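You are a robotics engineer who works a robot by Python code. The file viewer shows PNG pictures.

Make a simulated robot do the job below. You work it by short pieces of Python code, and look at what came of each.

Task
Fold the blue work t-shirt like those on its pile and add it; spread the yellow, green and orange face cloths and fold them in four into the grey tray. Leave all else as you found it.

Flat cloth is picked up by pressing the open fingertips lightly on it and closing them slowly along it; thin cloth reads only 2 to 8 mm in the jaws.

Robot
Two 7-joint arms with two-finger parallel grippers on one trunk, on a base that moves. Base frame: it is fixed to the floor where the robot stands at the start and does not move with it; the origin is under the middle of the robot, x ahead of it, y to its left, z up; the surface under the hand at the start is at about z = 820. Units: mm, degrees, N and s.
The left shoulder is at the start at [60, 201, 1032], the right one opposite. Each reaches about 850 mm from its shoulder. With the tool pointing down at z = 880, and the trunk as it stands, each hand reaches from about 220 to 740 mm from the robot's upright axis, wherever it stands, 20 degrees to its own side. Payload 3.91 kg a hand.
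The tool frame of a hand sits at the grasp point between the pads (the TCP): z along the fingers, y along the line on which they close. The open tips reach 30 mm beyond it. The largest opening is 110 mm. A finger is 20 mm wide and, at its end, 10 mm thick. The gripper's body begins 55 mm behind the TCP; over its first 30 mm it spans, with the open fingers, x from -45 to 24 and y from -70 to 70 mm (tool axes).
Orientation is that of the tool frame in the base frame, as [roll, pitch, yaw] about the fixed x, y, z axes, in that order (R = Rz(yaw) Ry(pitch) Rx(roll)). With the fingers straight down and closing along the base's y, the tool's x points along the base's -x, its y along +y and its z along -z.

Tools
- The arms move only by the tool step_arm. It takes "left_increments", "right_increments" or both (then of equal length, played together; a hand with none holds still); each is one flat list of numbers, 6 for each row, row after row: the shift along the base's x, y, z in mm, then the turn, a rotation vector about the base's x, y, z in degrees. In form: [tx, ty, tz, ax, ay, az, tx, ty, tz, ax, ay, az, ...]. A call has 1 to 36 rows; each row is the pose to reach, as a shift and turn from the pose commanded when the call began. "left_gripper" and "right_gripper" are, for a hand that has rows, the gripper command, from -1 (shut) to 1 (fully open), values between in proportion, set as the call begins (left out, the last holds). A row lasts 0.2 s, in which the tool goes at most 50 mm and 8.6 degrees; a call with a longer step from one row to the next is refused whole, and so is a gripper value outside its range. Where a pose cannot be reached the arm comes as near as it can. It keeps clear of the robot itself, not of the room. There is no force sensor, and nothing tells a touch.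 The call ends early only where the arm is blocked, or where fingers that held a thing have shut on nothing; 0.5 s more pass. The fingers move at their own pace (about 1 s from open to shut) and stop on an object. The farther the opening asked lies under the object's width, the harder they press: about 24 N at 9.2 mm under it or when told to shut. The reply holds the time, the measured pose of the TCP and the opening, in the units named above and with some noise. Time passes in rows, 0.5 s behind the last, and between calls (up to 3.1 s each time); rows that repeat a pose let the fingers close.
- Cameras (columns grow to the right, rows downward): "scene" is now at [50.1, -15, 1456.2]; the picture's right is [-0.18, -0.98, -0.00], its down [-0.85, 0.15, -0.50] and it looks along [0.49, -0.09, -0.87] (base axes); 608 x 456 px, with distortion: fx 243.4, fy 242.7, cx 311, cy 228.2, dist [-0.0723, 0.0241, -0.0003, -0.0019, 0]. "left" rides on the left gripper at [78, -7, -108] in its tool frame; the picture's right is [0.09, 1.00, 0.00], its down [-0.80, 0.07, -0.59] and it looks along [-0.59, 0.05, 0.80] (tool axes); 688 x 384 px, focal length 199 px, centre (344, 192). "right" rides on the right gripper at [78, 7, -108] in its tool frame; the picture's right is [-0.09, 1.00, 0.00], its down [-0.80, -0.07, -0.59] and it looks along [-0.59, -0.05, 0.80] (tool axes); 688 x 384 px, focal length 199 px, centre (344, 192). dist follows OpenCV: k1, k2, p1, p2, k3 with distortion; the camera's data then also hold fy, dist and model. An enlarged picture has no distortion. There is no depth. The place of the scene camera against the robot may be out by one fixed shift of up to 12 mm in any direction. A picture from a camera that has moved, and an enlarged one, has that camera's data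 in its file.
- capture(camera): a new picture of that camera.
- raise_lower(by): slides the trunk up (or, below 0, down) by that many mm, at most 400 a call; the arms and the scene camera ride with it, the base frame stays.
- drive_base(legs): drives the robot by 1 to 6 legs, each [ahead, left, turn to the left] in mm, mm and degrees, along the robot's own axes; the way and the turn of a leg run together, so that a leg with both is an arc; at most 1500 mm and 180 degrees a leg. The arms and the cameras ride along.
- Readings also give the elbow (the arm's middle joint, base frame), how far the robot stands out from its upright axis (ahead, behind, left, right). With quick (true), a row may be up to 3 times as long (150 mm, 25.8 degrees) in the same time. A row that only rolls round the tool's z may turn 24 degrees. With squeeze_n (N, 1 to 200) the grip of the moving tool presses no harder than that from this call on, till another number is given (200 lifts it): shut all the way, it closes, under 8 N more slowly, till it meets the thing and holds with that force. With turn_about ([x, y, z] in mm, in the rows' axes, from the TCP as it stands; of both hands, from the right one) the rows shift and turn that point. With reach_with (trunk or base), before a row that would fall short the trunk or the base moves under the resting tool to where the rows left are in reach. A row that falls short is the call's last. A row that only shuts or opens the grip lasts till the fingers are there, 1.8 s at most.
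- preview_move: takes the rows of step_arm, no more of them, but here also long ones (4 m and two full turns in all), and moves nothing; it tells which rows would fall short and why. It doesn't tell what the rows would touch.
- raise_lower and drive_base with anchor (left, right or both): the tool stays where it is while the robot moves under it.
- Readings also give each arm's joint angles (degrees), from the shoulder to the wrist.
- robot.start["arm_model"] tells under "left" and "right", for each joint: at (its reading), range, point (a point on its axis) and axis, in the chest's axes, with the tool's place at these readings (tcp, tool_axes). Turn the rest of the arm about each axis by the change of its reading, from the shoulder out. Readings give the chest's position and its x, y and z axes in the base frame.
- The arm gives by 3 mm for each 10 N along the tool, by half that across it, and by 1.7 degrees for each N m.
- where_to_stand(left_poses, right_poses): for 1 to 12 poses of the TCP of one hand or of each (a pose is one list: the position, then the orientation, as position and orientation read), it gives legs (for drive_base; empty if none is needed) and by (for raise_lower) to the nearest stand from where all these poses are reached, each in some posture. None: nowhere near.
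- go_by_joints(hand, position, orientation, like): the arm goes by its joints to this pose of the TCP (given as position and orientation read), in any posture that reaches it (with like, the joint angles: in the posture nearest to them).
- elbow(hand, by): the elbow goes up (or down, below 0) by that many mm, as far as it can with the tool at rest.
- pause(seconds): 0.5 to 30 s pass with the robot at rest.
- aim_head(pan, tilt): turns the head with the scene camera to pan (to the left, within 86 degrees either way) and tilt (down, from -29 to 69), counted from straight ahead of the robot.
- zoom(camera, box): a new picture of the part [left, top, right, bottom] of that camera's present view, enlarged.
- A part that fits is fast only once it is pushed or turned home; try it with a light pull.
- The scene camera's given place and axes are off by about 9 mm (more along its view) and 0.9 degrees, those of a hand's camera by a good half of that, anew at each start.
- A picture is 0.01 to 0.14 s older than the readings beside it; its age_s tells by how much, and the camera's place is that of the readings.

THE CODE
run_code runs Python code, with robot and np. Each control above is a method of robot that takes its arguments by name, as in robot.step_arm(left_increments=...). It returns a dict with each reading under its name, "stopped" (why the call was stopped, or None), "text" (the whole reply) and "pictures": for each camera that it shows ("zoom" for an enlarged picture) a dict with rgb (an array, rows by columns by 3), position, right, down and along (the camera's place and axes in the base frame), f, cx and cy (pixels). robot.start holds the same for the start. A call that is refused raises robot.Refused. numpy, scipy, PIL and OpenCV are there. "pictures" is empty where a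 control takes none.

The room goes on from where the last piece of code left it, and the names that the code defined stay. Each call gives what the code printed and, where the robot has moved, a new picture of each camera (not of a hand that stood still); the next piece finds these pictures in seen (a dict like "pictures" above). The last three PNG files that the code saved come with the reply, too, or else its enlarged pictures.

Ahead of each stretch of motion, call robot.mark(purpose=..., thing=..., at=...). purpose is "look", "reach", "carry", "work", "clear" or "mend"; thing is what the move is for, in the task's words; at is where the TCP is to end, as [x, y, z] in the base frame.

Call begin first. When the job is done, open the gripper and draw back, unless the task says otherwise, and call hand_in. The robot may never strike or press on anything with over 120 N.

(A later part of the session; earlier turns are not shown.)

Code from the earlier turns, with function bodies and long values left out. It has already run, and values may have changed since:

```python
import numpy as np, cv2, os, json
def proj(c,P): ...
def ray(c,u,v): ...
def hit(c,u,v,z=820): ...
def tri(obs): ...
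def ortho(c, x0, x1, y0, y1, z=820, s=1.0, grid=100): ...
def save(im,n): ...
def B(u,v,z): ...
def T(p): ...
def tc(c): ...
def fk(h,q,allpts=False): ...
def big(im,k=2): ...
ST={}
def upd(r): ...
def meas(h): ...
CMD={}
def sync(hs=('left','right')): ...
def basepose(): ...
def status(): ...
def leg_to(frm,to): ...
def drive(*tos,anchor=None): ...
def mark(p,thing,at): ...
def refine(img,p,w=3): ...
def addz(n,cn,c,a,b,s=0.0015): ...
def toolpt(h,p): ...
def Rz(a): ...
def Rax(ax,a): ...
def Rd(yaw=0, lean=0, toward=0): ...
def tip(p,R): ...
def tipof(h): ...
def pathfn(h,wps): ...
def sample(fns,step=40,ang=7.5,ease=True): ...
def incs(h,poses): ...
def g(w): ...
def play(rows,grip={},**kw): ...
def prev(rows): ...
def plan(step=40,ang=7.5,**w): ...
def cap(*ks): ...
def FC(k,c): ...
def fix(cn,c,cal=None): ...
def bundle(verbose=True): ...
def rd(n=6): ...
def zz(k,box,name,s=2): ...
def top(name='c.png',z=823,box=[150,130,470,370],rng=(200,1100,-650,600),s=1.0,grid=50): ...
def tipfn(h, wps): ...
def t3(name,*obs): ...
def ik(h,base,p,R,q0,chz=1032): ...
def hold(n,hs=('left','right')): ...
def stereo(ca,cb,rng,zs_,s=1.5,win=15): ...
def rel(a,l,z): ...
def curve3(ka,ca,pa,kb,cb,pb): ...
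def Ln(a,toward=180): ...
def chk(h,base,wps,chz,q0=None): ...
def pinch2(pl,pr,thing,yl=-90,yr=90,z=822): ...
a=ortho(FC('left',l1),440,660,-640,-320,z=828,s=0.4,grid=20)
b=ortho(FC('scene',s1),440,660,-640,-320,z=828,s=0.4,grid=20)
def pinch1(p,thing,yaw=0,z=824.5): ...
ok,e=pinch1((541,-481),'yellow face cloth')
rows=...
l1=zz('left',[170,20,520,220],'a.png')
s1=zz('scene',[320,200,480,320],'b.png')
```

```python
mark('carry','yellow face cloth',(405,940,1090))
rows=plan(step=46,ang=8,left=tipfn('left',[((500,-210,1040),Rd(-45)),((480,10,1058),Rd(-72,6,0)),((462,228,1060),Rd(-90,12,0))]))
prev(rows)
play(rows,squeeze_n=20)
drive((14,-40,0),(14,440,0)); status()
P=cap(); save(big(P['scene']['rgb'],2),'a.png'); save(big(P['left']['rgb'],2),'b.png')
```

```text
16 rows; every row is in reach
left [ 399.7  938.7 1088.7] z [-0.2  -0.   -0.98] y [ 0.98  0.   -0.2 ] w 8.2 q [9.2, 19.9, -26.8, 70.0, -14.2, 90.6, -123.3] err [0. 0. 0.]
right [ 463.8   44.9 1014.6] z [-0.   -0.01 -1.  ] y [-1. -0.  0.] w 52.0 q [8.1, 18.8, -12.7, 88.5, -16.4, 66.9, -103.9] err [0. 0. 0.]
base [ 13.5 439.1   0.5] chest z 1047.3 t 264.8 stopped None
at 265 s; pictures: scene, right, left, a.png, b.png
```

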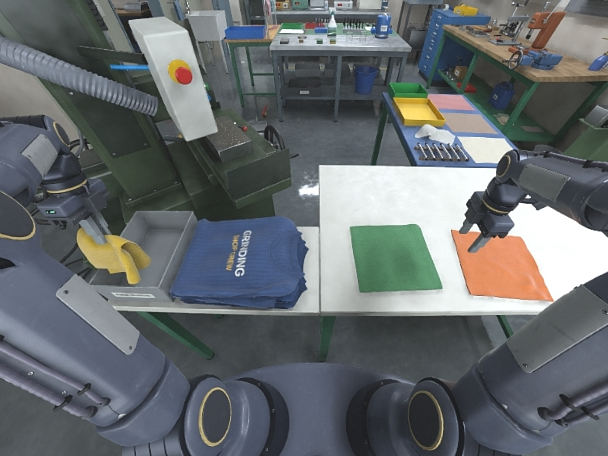

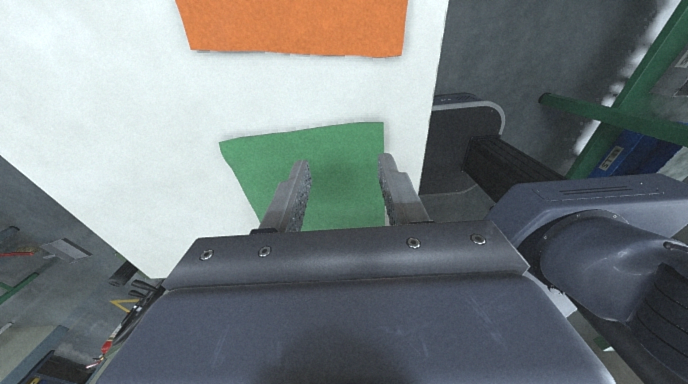

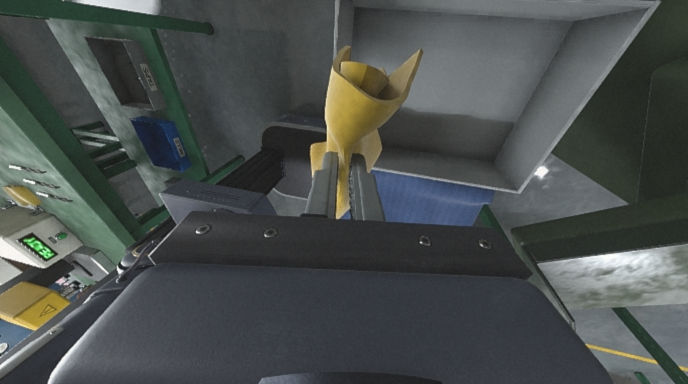

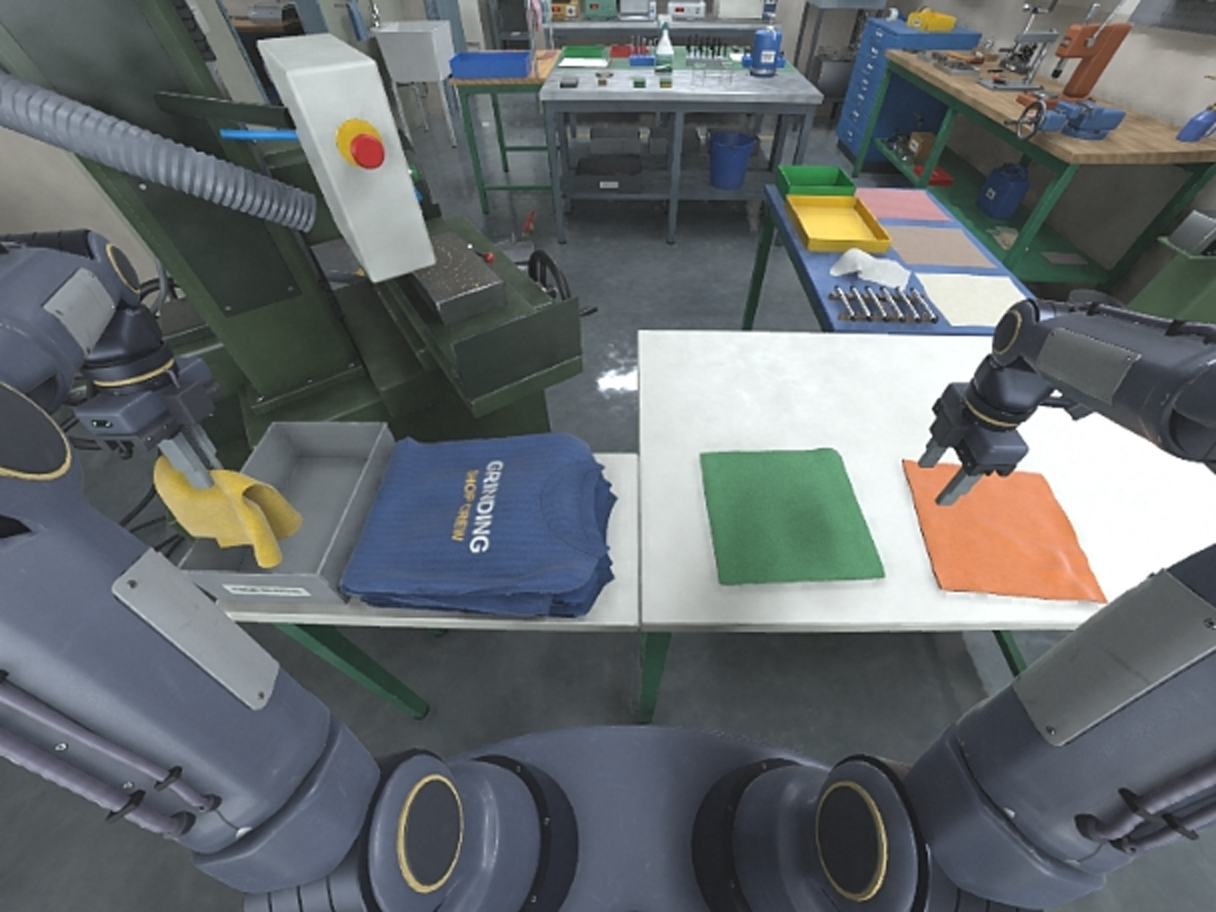

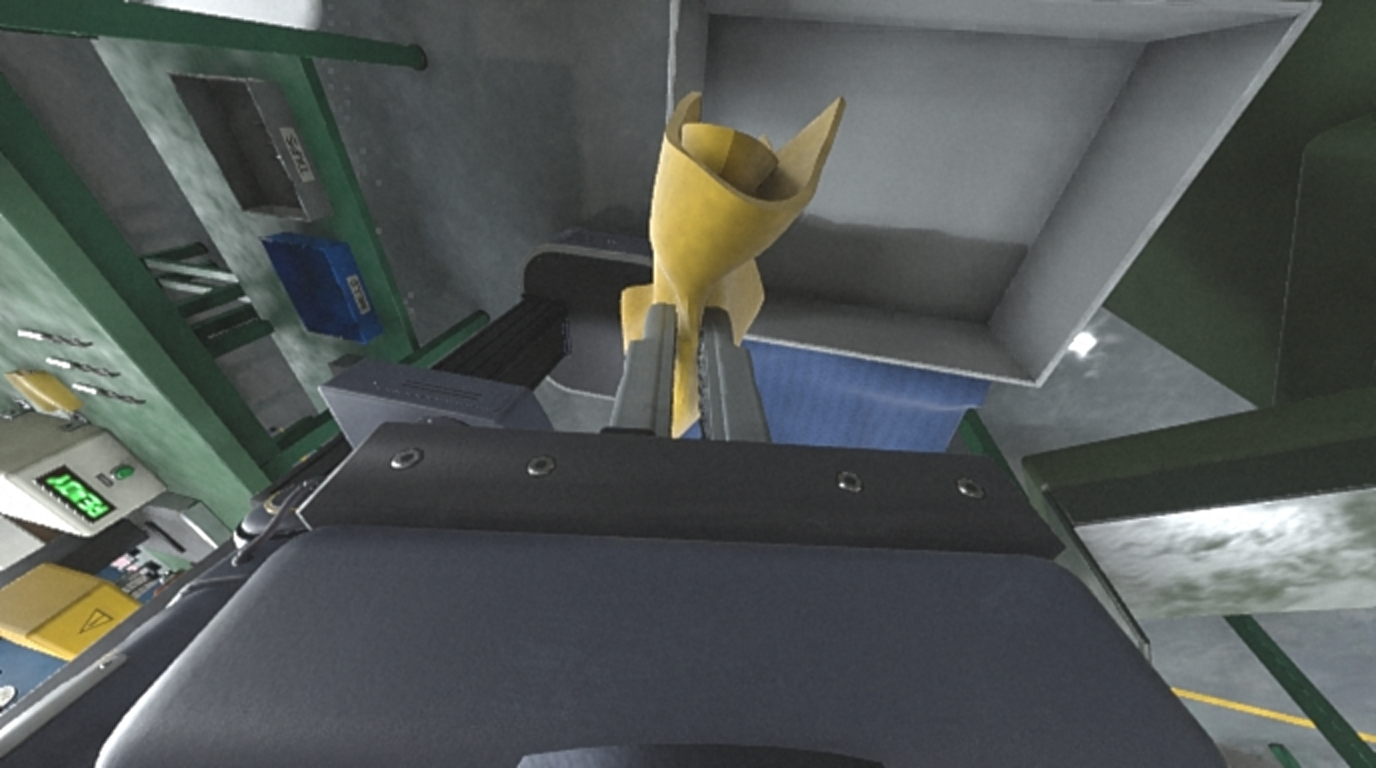

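```python
l1=zz('left',[230,20,520,220],'a.png'); s1=zz('scene',[60,195,220,315],'b.png')
c=FC('left',P['left'])
for n,(a,b) in dict(farleft=(1315,3),farright=(1040,386),nearleft=(672,20)).items(): print(n,hit(c,a/2,b/2,910).round(0))
for n,(a,b) in dict(farleft=(1145,42),farright=(988,322),nearleft=(708,14)).items(): print(n,hit(c,a/2,b/2,824).round(0))
c=FC('scene',P['scene'])
for n,(a,b) in dict(farleft=(272,423),farright=(387,423),nearright=(318,574)).items(): print(n,hit(c,a/2,b/2,910).round(0))
```

```text
farleft [ 631. 1066.  910.]
farright [632. 862. 910.]
nearleft [ 346. 1046.  910.]
farleft [ 624. 1062.  824.]
farright [625. 872. 824.]
nearleft [ 350. 1061.  824.]
farleft [ 629. 1067.  910.]
farright [632. 863. 910.]
nearright [352. 863. 910.]
at 267 s; pictures: a.png, b.png
```

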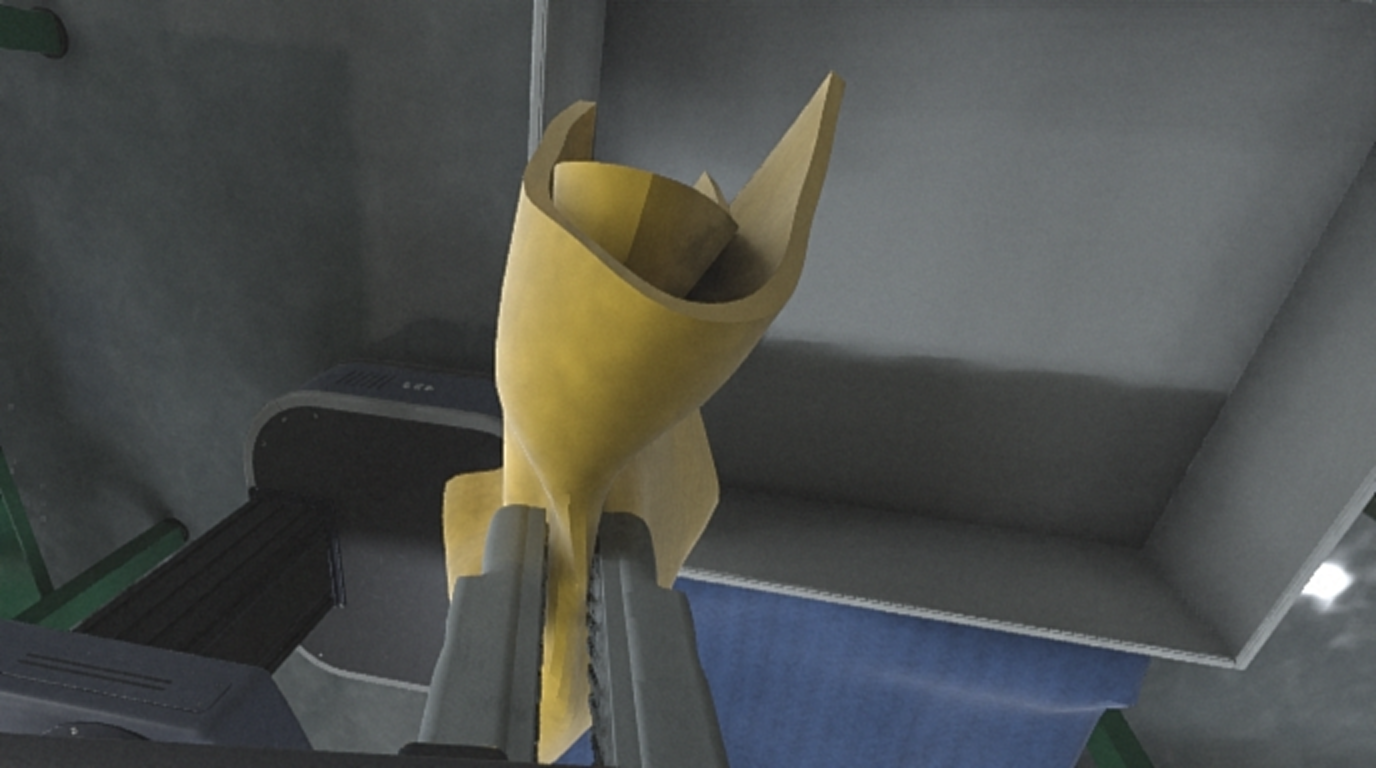

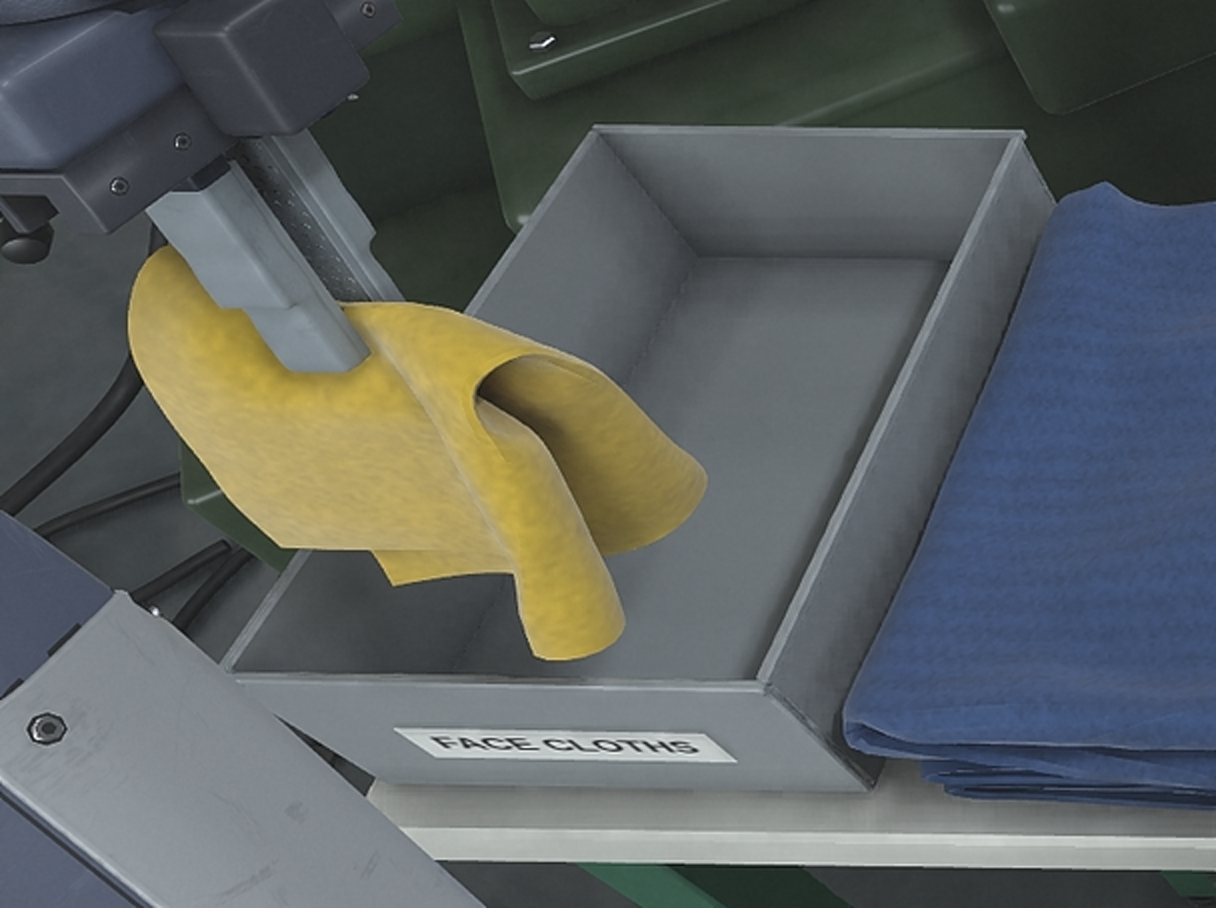

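```python
print(tipof('left'))
t3('outer trailing',('left',l1,590,103),('scene',s1,278,547))
t3('a',('left',l1,836,72),('scene',s1,394,586))
t3('b',('left',l1,707,172),('scene',s1,394,586))
t3('tube trailing',('left',l1,447,482),('scene',s1,600,650))
t3('tube leading',('left',l1,718,495),('scene',s1,705,485))
cl=FC('left',l1);cs=FC('scene',s1)
for nm,(a,b) in dict(lead=(836,72),inner=(707,172)).items():
    print(nm,[(z,hit(cl,a/2,b/2,z).round(0)[:2].tolist(),(2*proj(cs,hit(cl,a/2,b/2,z))).round(0).tolist()) for z in (930,945,960,975)])
print([(z,hit(cs,394/2,586/2,z).round(0)[:2].tolist(),(2*proj(cl,hit(cs,394/2,586/2,z))).round(0).tolist()) for z in (920,930,945,960,975)])
r1=zz('right',[200,150,500,260],'c.png')
```

```text
[ 393.60809489  938.60038107 1059.33402306]
outer trailing [ 373. 1015.  966.] [0.8 0.8]
a [ 419. 1038.  885.] [18.7 18.7]
b [ 393. 1007.  919.] [10.9 10.9]
tube trailing [337. 900. 951.] [7.7 7.7]
tube leading [424. 907. 930.] [0.7 0.7]
lead [(930, [433.0, 1027.0], [412.0, 459.0]), (945, [432.0, 1026.0], [387.0, 439.0]), (960, [431.0, 1025.0], [361.0, 419.0]), (975, [430.0, 1024.0], [335.0, 398.0])]
inner [(930, [403.0, 1002.0], [432.0, 526.0]), (945, [404.0, 1003.0], [406.0, 503.0]), (960, [404.0, 1003.0], [379.0, 480.0]), (975, [405.0, 1004.0], [351.0, 455.0])]
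[(920, [383.0, 1012.0], [647.0, 125.0]), (930, [378.0, 1002.0], [620.0, 164.0]), (945, [370.0, 987.0], [579.0, 223.0]), (960, [362.0, 972.0], [537.0, 283.0]), (975, [354.0, 958.0], [494.0, 346.0])]
at 267 s; pictures: c.png
```

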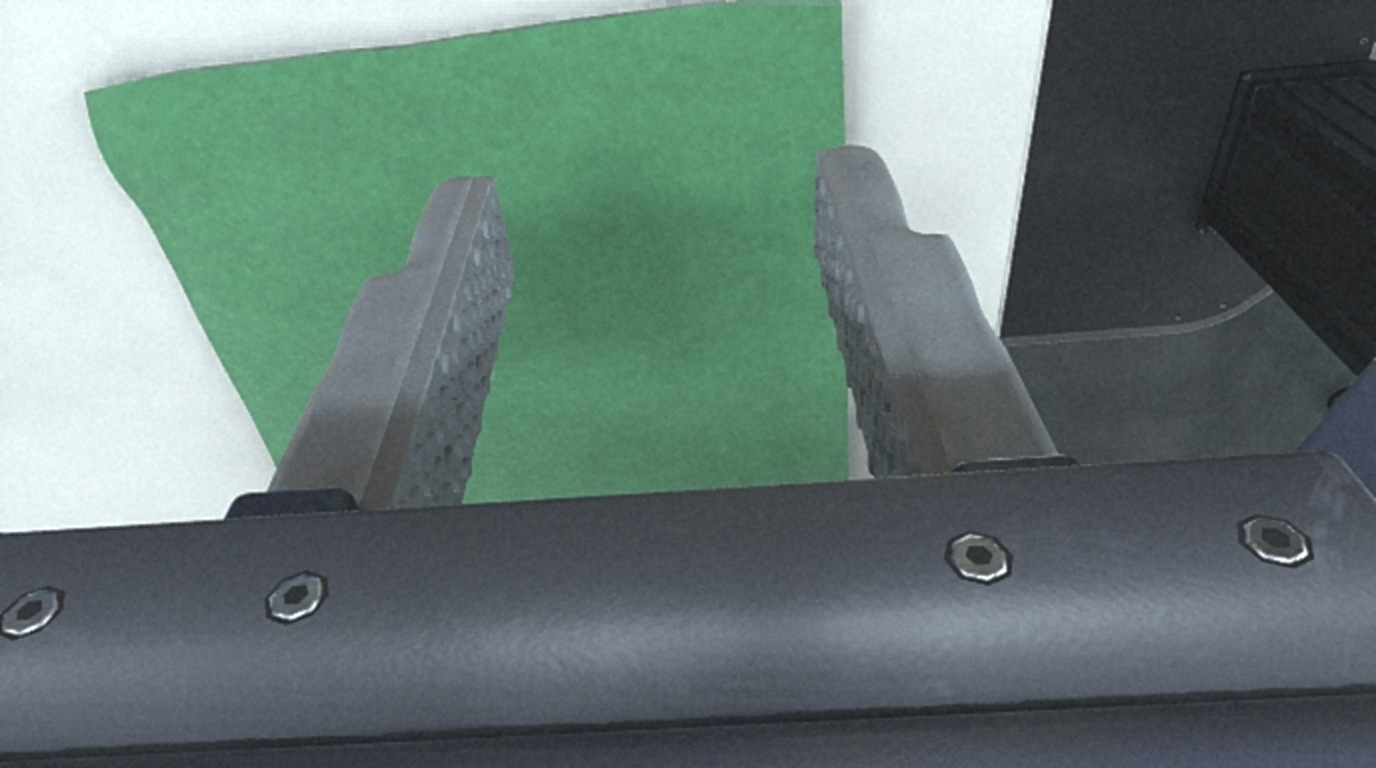

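```python
pth=[(422,948,1025,15,-90),(428,952,972,20,-89),(468,952,930,20,-87),(520,952,883,14,-84),(566,952,851,9,-82)]
rows=plan(step=28,left=tipfn('left',[((u,v,z),Ln(a,0)@Rd(y)) for u,v,z,a,y in pth]))
prev(rows)
mark('carry','yellow face cloth',(571,952,881))
play(rows,squeeze_n=20); status()
l1=zz('left',[130,20,480,220],'a.png'); s1=zz('scene',[80,195,220,300],'b.png')
```

```text
12 rows; every row is in reach
left [570.8 951.1 880.1] z [-0.16  0.   -0.99] y [ 0.98  0.14 -0.16] w 8.1 q [20.7, 59.8, -20.6, 37.9, -4.2, 81.4, -111.5] err [ 0.1 -0.9 -0.5]
right [ 463.8   46.  1015. ] z [-0.   -0.01 -1.  ] y [-1. -0.  0.] w 52.0 q [8.1, 18.7, -12.7, 88.6, -16.4, 66.9, -103.9] err [-0.   1.1  0.4]
base [ 13.5 439.2   0.5] chest z 1047.3 t 270.0 stopped None
at 270 s; pictures: scene, left, a.png, b.png
```

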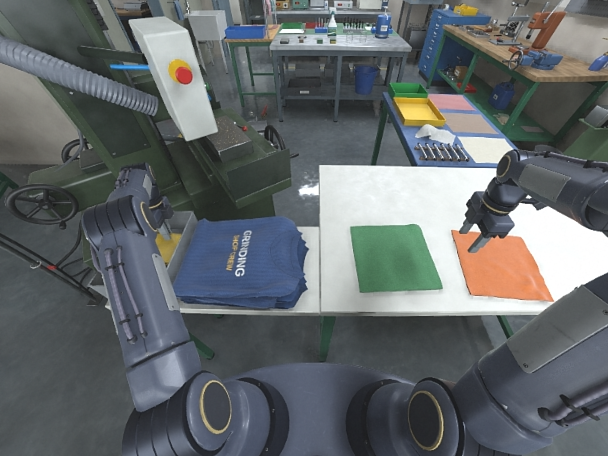

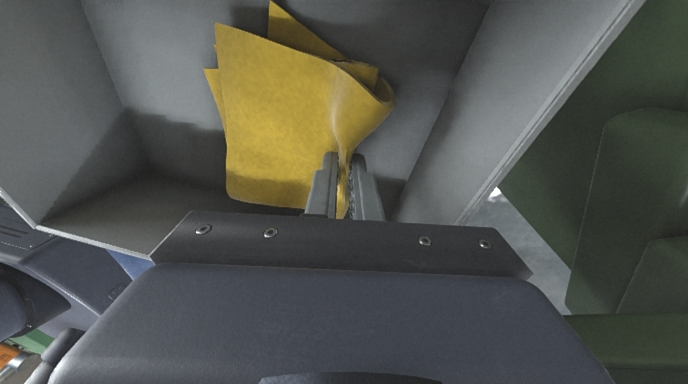

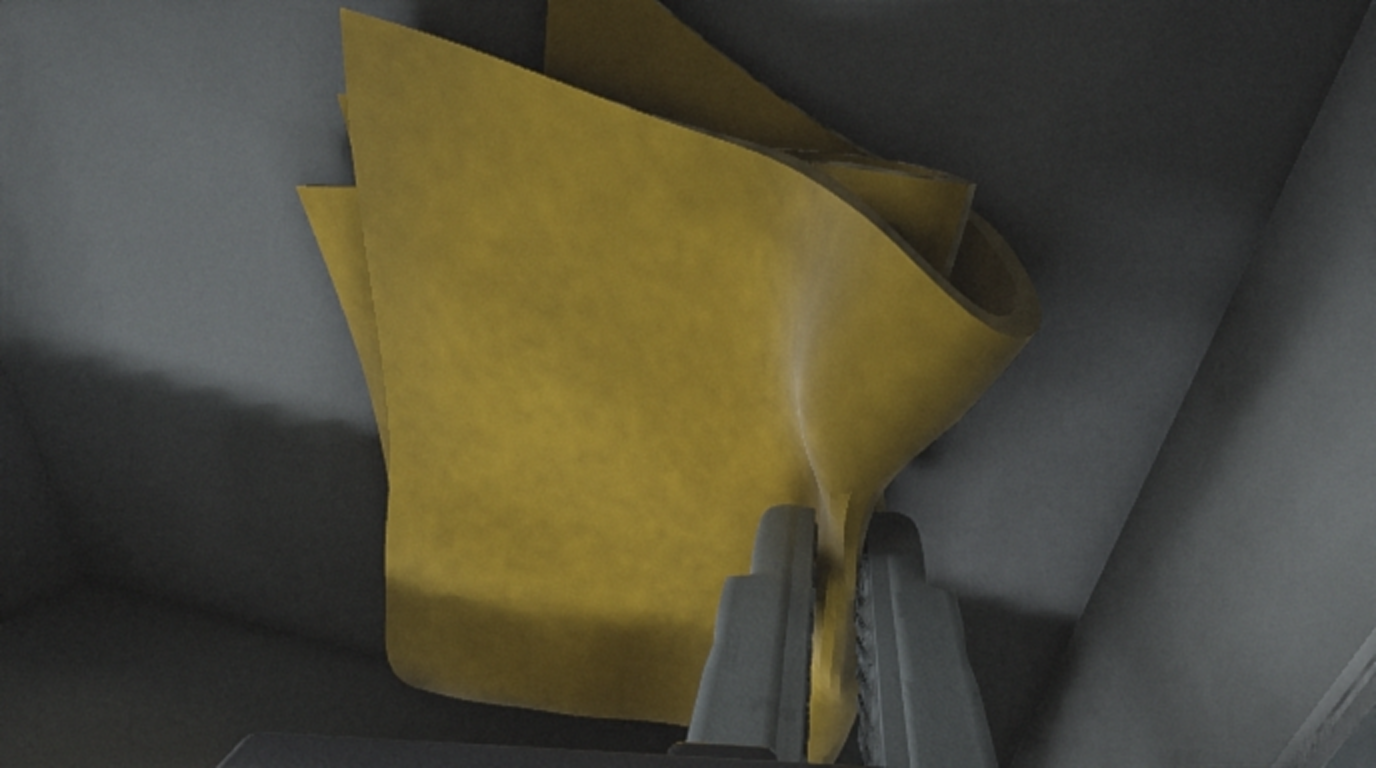

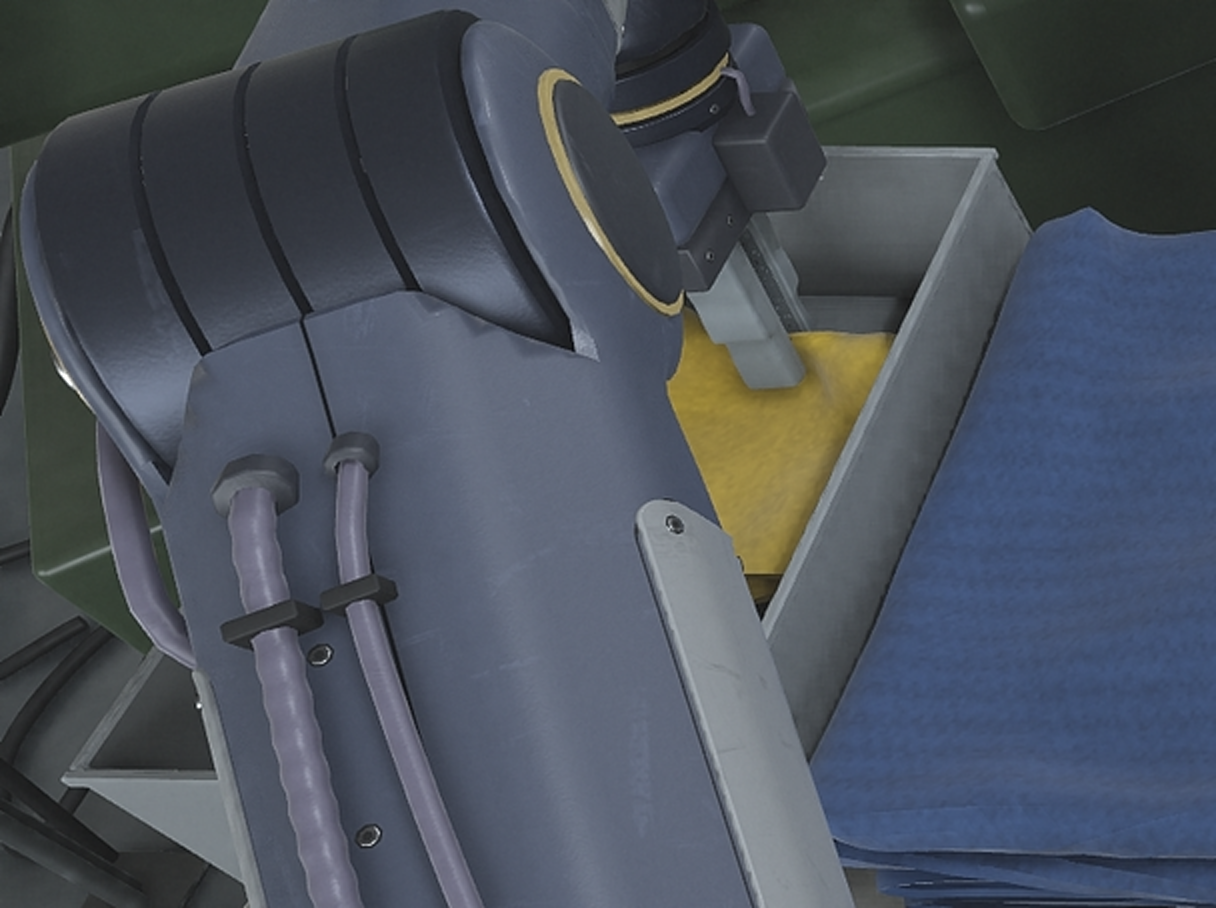

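```python
P=cap('left'); l1=zz('left',[130,0,480,200],'a.png')
c=FC('left',P['left'])
for n,(a,b,z) in dict(top=(215,23,842),l2=(204,69,832),l3=(216,46,836),bottom=(269,0,828),tube=(227,195,842)).items(): print(n,hit(c,a,b,z).round(0))
im=ortho(c,400,660,850,1080,z=834,s=0.3,grid=20); save(np.clip(im*1.5,0,255).astype(np.uint8),'c.png')
```

```text
top [ 467. 1018.  842.]
l2 [447. 989. 832.]
l3 [ 462. 1006.  836.]
bottom [ 495. 1037.  828.]
tube [458. 881. 842.]
at 270 s; pictures: a.png, c.png
```

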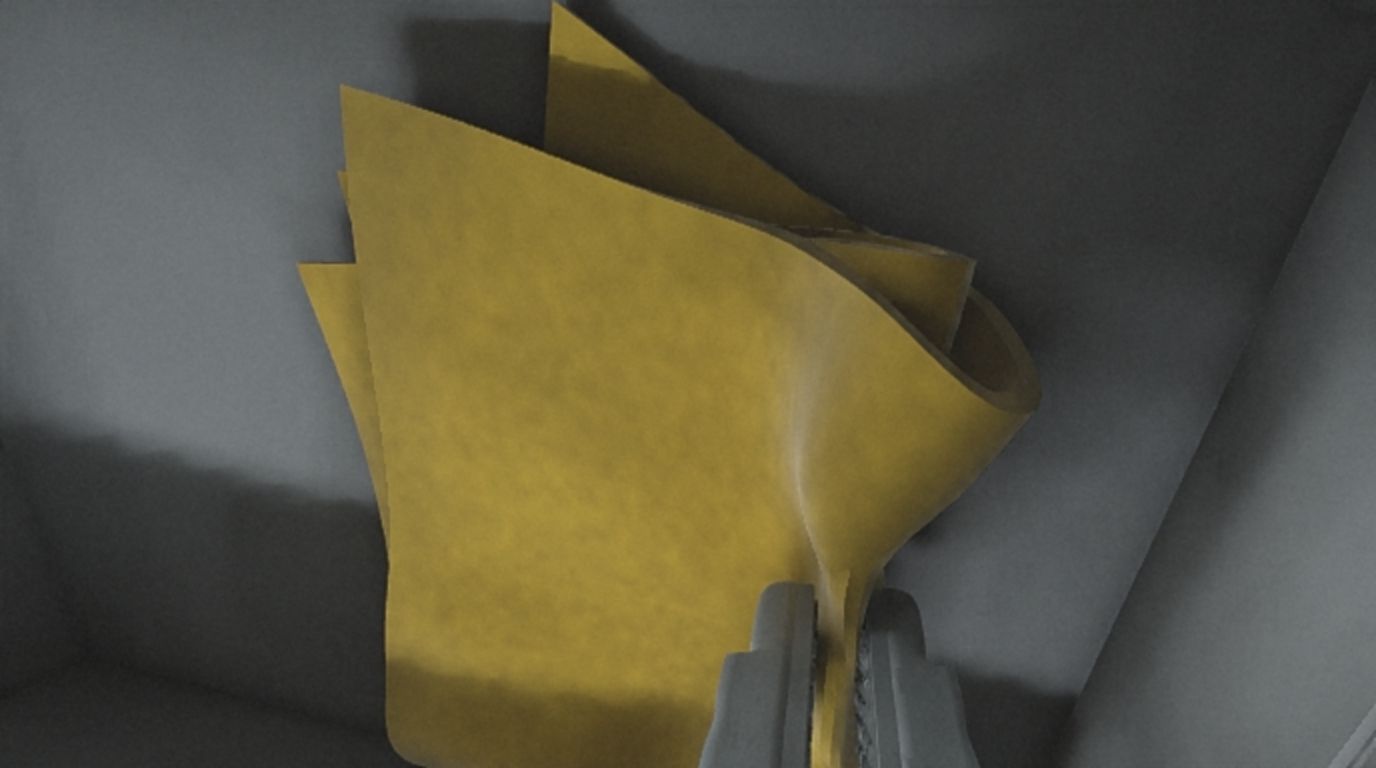

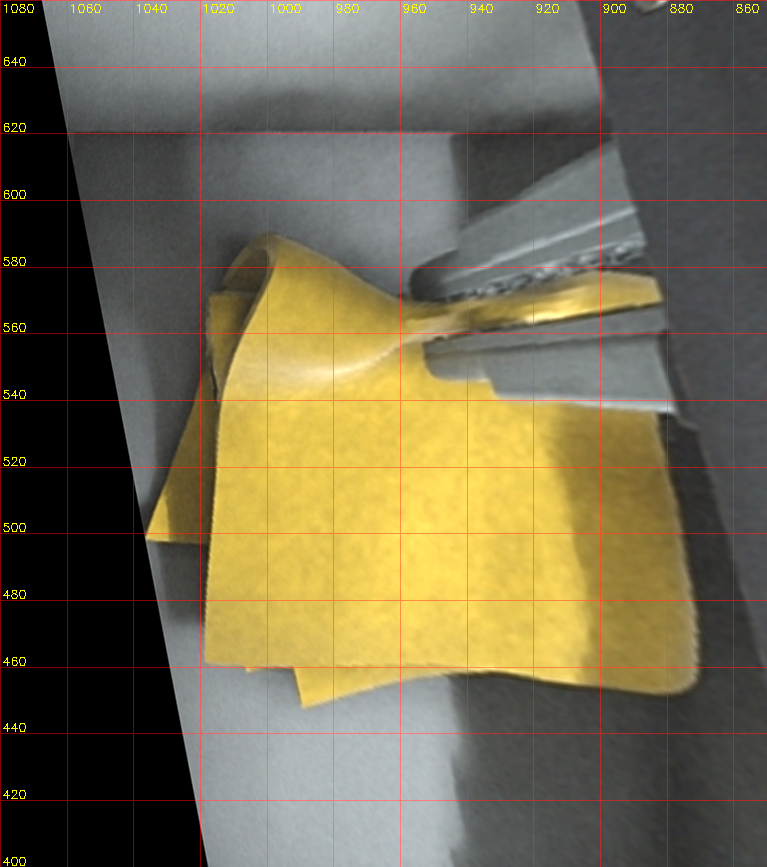

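```python
RLh=Rd(90,22,90)
q=chk('left',(79,-271,0),[((490,-100,1080),Rd(0)),((490,-300,1080),Rd(60,12,90)),((490,-390,1080),RLh)],1047)
q=chk('right',(79,-271,0),[((480,-620,1000),Rd(90,40,-90)),((460,-500,1010),Rd(90,80,-90)),((480,-560,1110),Rd(90,15,-90))],1047)
mark('mend','yellow face cloth',(424,330,1108))
rows=plan(step=44,ang=8.2,left=tipfn('left',[((535,951,915),Ln(8,0)@Rd(-84)),((485,930,1030),Ln(4,0)@Rd(-80)),((450,760,1085),Rd(-35)),((432,530,1085),Rd(30,8,90)),((424,320,1080),RLh)]))
prev(rows)
print([ (a[0]+30*a[1][:,2]).round(0).tolist() for a in rows['left']])
```

```text
left [ 490 -100 1080] [-27.  12. -10.  94. -17.  80.  21.] 0.0
left [ 490 -300 1080] [-47.  27. -14.  87.  -0.  72.  94.] 0.0
left [ 490 -390 1080] [-52.  33. -16.  83.  11.  65. 123.] 0.0
right [ 480 -620 1000] [  28.   20.   -9.   87.   19.   86. -130.] 0.0
right [ 460 -500 1010] [  36.   29.   -1.  102.   44.   94. -143.] 0.0
right [ 480 -560 1110] [ 15.   5.   9.  87.  -6.  87. -96.] 0.0
27 rows; every row is in reach
[[556.0, 952.0, 870.0], [538.0, 951.0, 909.0], [521.0, 948.0, 948.0], [505.0, 942.0, 987.0], [487.0, 932.0, 1025.0], [479.0, 919.0, 1042.0], [472.0, 895.0, 1055.0], [465.0, 863.0, 1068.0], [459.0, 825.0, 1077.0], [453.0, 787.0, 1084.0], [449.0, 754.0, 1085.0], [446.0, 728.0, 1085.0], [444.0, 700.0, 1085.0], [441.0, 672.0, 1085.0], [439.0, 642.0, 1085.0], [437.0, 612.0, 1085.0], [435.0, 583.0, 1085.0], [433.0, 554.0, 1085.0], [432.0, 526.0, 1085.0], [430.0, 498.0, 1085.0], [429.0, 469.0, 1084.0], [428.0, 441.0, 1084.0], [427.0, 414.0, 1083.0], [426.0, 387.0, 1082.0], [425.0, 360.0, 1081.0], [424.0, 333.0, 1080.0], [424.0, 320.0, 1080.0]]
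at 270 s; pictures: scene
```

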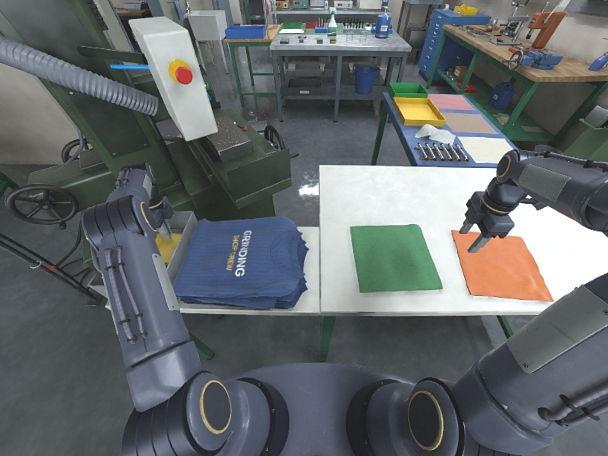

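```python
if play(rows,squeeze_n=12):
    print(ST['left_grip_width'])
    mark('mend','yellow face cloth',(490,-378,1108))
    drive((16,20,0),(76,-268,0))
status()
l1=zz('left',[200,0,490,200],'a.png'); s1=zz('scene',[310,180,470,300],'b.png')
```

```text
8.7
left [ 490.7 -373.  1107.5] z [ 0.   -0.37 -0.93] y [-1.  0. -0.] w 8.7 q [-60.5, 35.4, -29.4, 82.0, 19.8, 66.5, 117.1] err [0. 0. 0.]
right [ 531.3 -658.7 1014.2] z [-0. -0. -1.] y [-1.   -0.01  0.  ] w 52.0 q [8.1, 18.8, -12.7, 88.4, -16.4, 67.0, -103.9] err [0. 0. 0.]
base [  78.3 -266.5    0.6] chest z 1047.1 t 281.0 stopped None
at 282 s; pictures: scene, right, left, a.png, b.png
```

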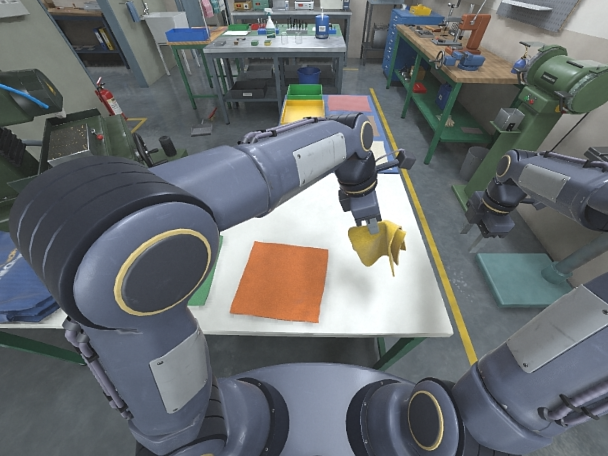

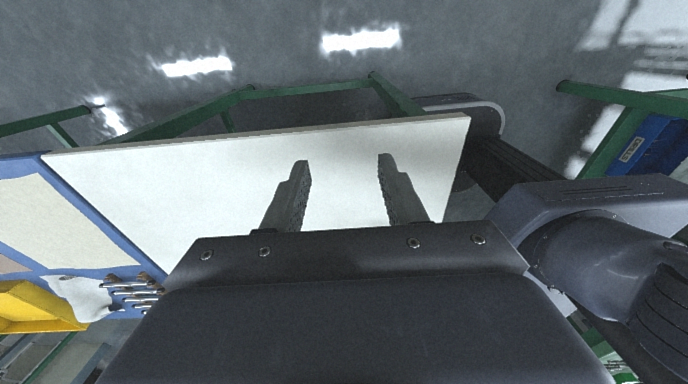

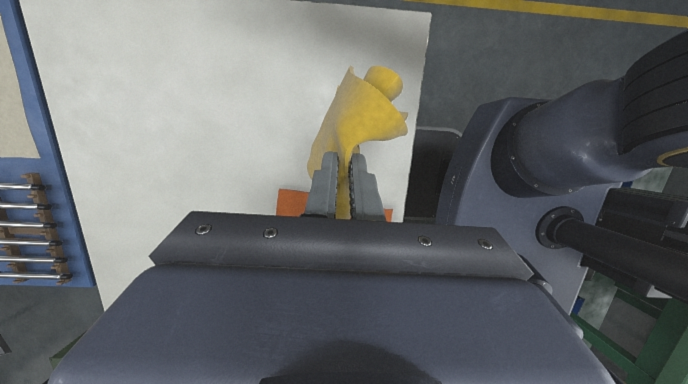

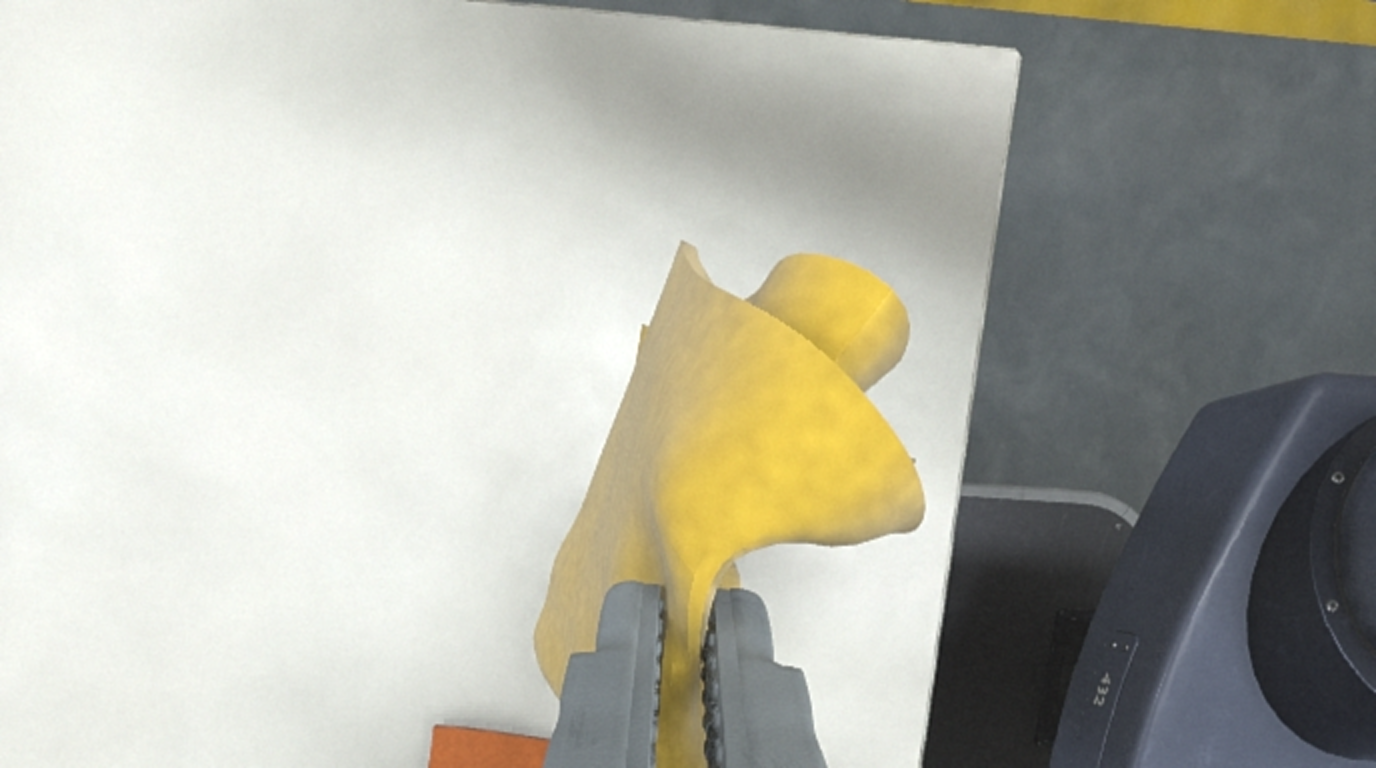

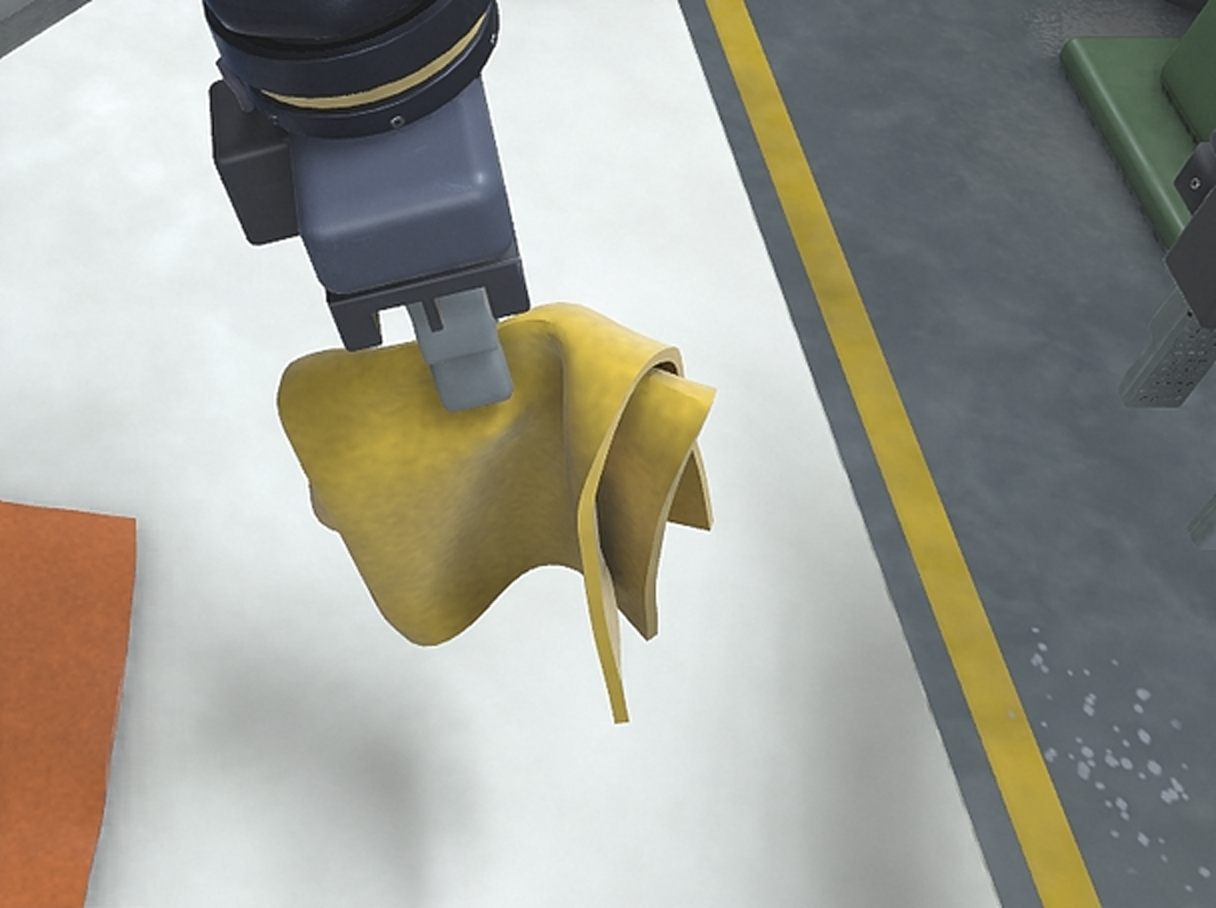

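```python
print(tipof('left'))
t3('near outer',('left',l1,913,460),('scene',s1,620,720))
t3('far outer',('left',l1,645,327),('scene',s1,710,528))
t3('far outer b',('left',l1,684,242),('scene',s1,710,528))
t3('x',('left',l1,684,242),('scene',s1,680,352))
t3('inner crest',('left',l1,850,262),('scene',s1,716,390))
t3('outer edge near',('left',l1,922,515),('scene',s1,582,505))
cl=FC('left',l1);cs=FC('scene',s1)
for nm,(a,b) in dict(no=(620,720),ni=(652,638),fo=(710,528)).items():
    print(nm,[(z,hit(cs,a/2,b/2,z).round(0)[:2].tolist(),(2*proj(cl,hit(cs,a/2,b/2,z))).round(0).tolist()) for z in (930,950,970,990,1010)])
```

```text
[ 490.71160349 -384.21735926 1079.66495478]
near outer [ 422. -433.  991.] [3.1 3.1]
far outer [ 503. -474.  983.] [11. 11.]
far outer b [ 496. -482.  991.] [0.8 0.8]
x [ 497. -448. 1082.] [2.5 2.5]
inner crest [ 469. -446. 1097.] [0.5 0.5]
outer edge near [ 445. -409. 1074.] [0.2 0.2]
no [(930, [456.0, -459.0], [783.0, 391.0]), (950, [444.0, -452.0], [821.0, 404.0]), (970, [433.0, -444.0], [866.0, 420.0]), (990, [422.0, -437.0], [917.0, 437.0]), (1010, [411.0, -430.0], [976.0, 457.0])]
ni [(930, [490.0, -477.0], [694.0, 330.0]), (950, [477.0, -469.0], [732.0, 341.0]), (970, [465.0, -461.0], [774.0, 355.0]), (990, [452.0, -453.0], [823.0, 371.0]), (1010, [440.0, -445.0], [880.0, 389.0])]
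fo [(930, [539.0, -509.0], [560.0, 217.0]), (950, [525.0, -500.0], [595.0, 226.0]), (970, [511.0, -491.0], [634.0, 236.0]), (990, [497.0, -482.0], [680.0, 248.0]), (1010, [482.0, -473.0], [734.0, 262.0])]
at 282 s; pictures: none, as the robot has not moved
```

```python
RH=Rd(76,85,-104); d=RH[:,2]; print(d, RH[:,1])
mark('mend','yellow face cloth',(480,-541,1009))
rows=plan(step=42,ang=8.2,right=tipfn('right',[((500,-600,1000),Rd(84,42,-98)),((487,-512,1006),RH)]))
prev(rows)
play(rows,grip={'right':28},squeeze_n=200); status()
r1=zz('right',[220,60,470,240],'a.png'); s1=zz('scene',[330,200,450,290],'b.png'); l1=zz('left',[250,20,450,170],'c.png')
```

```text
[ 0.24100131  0.96660346 -0.08715574] [-9.70295726e-01  2.41921896e-01 -1.23201117e-16]
12 rows; every row is in reach
left [ 490.5 -372.6 1107.7] z [ 0.   -0.37 -0.93] y [-1.  0. -0.] w 8.7 q [-60.4, 35.3, -29.4, 82.1, 19.8, 66.4, 117.1] err [-0.2  0.5  0.2]
right [ 479.4 -541.  1009.1] z [ 0.24  0.97 -0.09] y [-0.97  0.24  0.  ] w 28.1 q [42.0, 29.4, -1.4, 105.0, 54.7, 90.9, -146.3] err [-0.3 -0.   0.5]
base [  78.3 -266.6    0.6] chest z 1047.1 t 284.4 stopped None
at 284 s; pictures: scene, right, a.png, b.png, c.png
```

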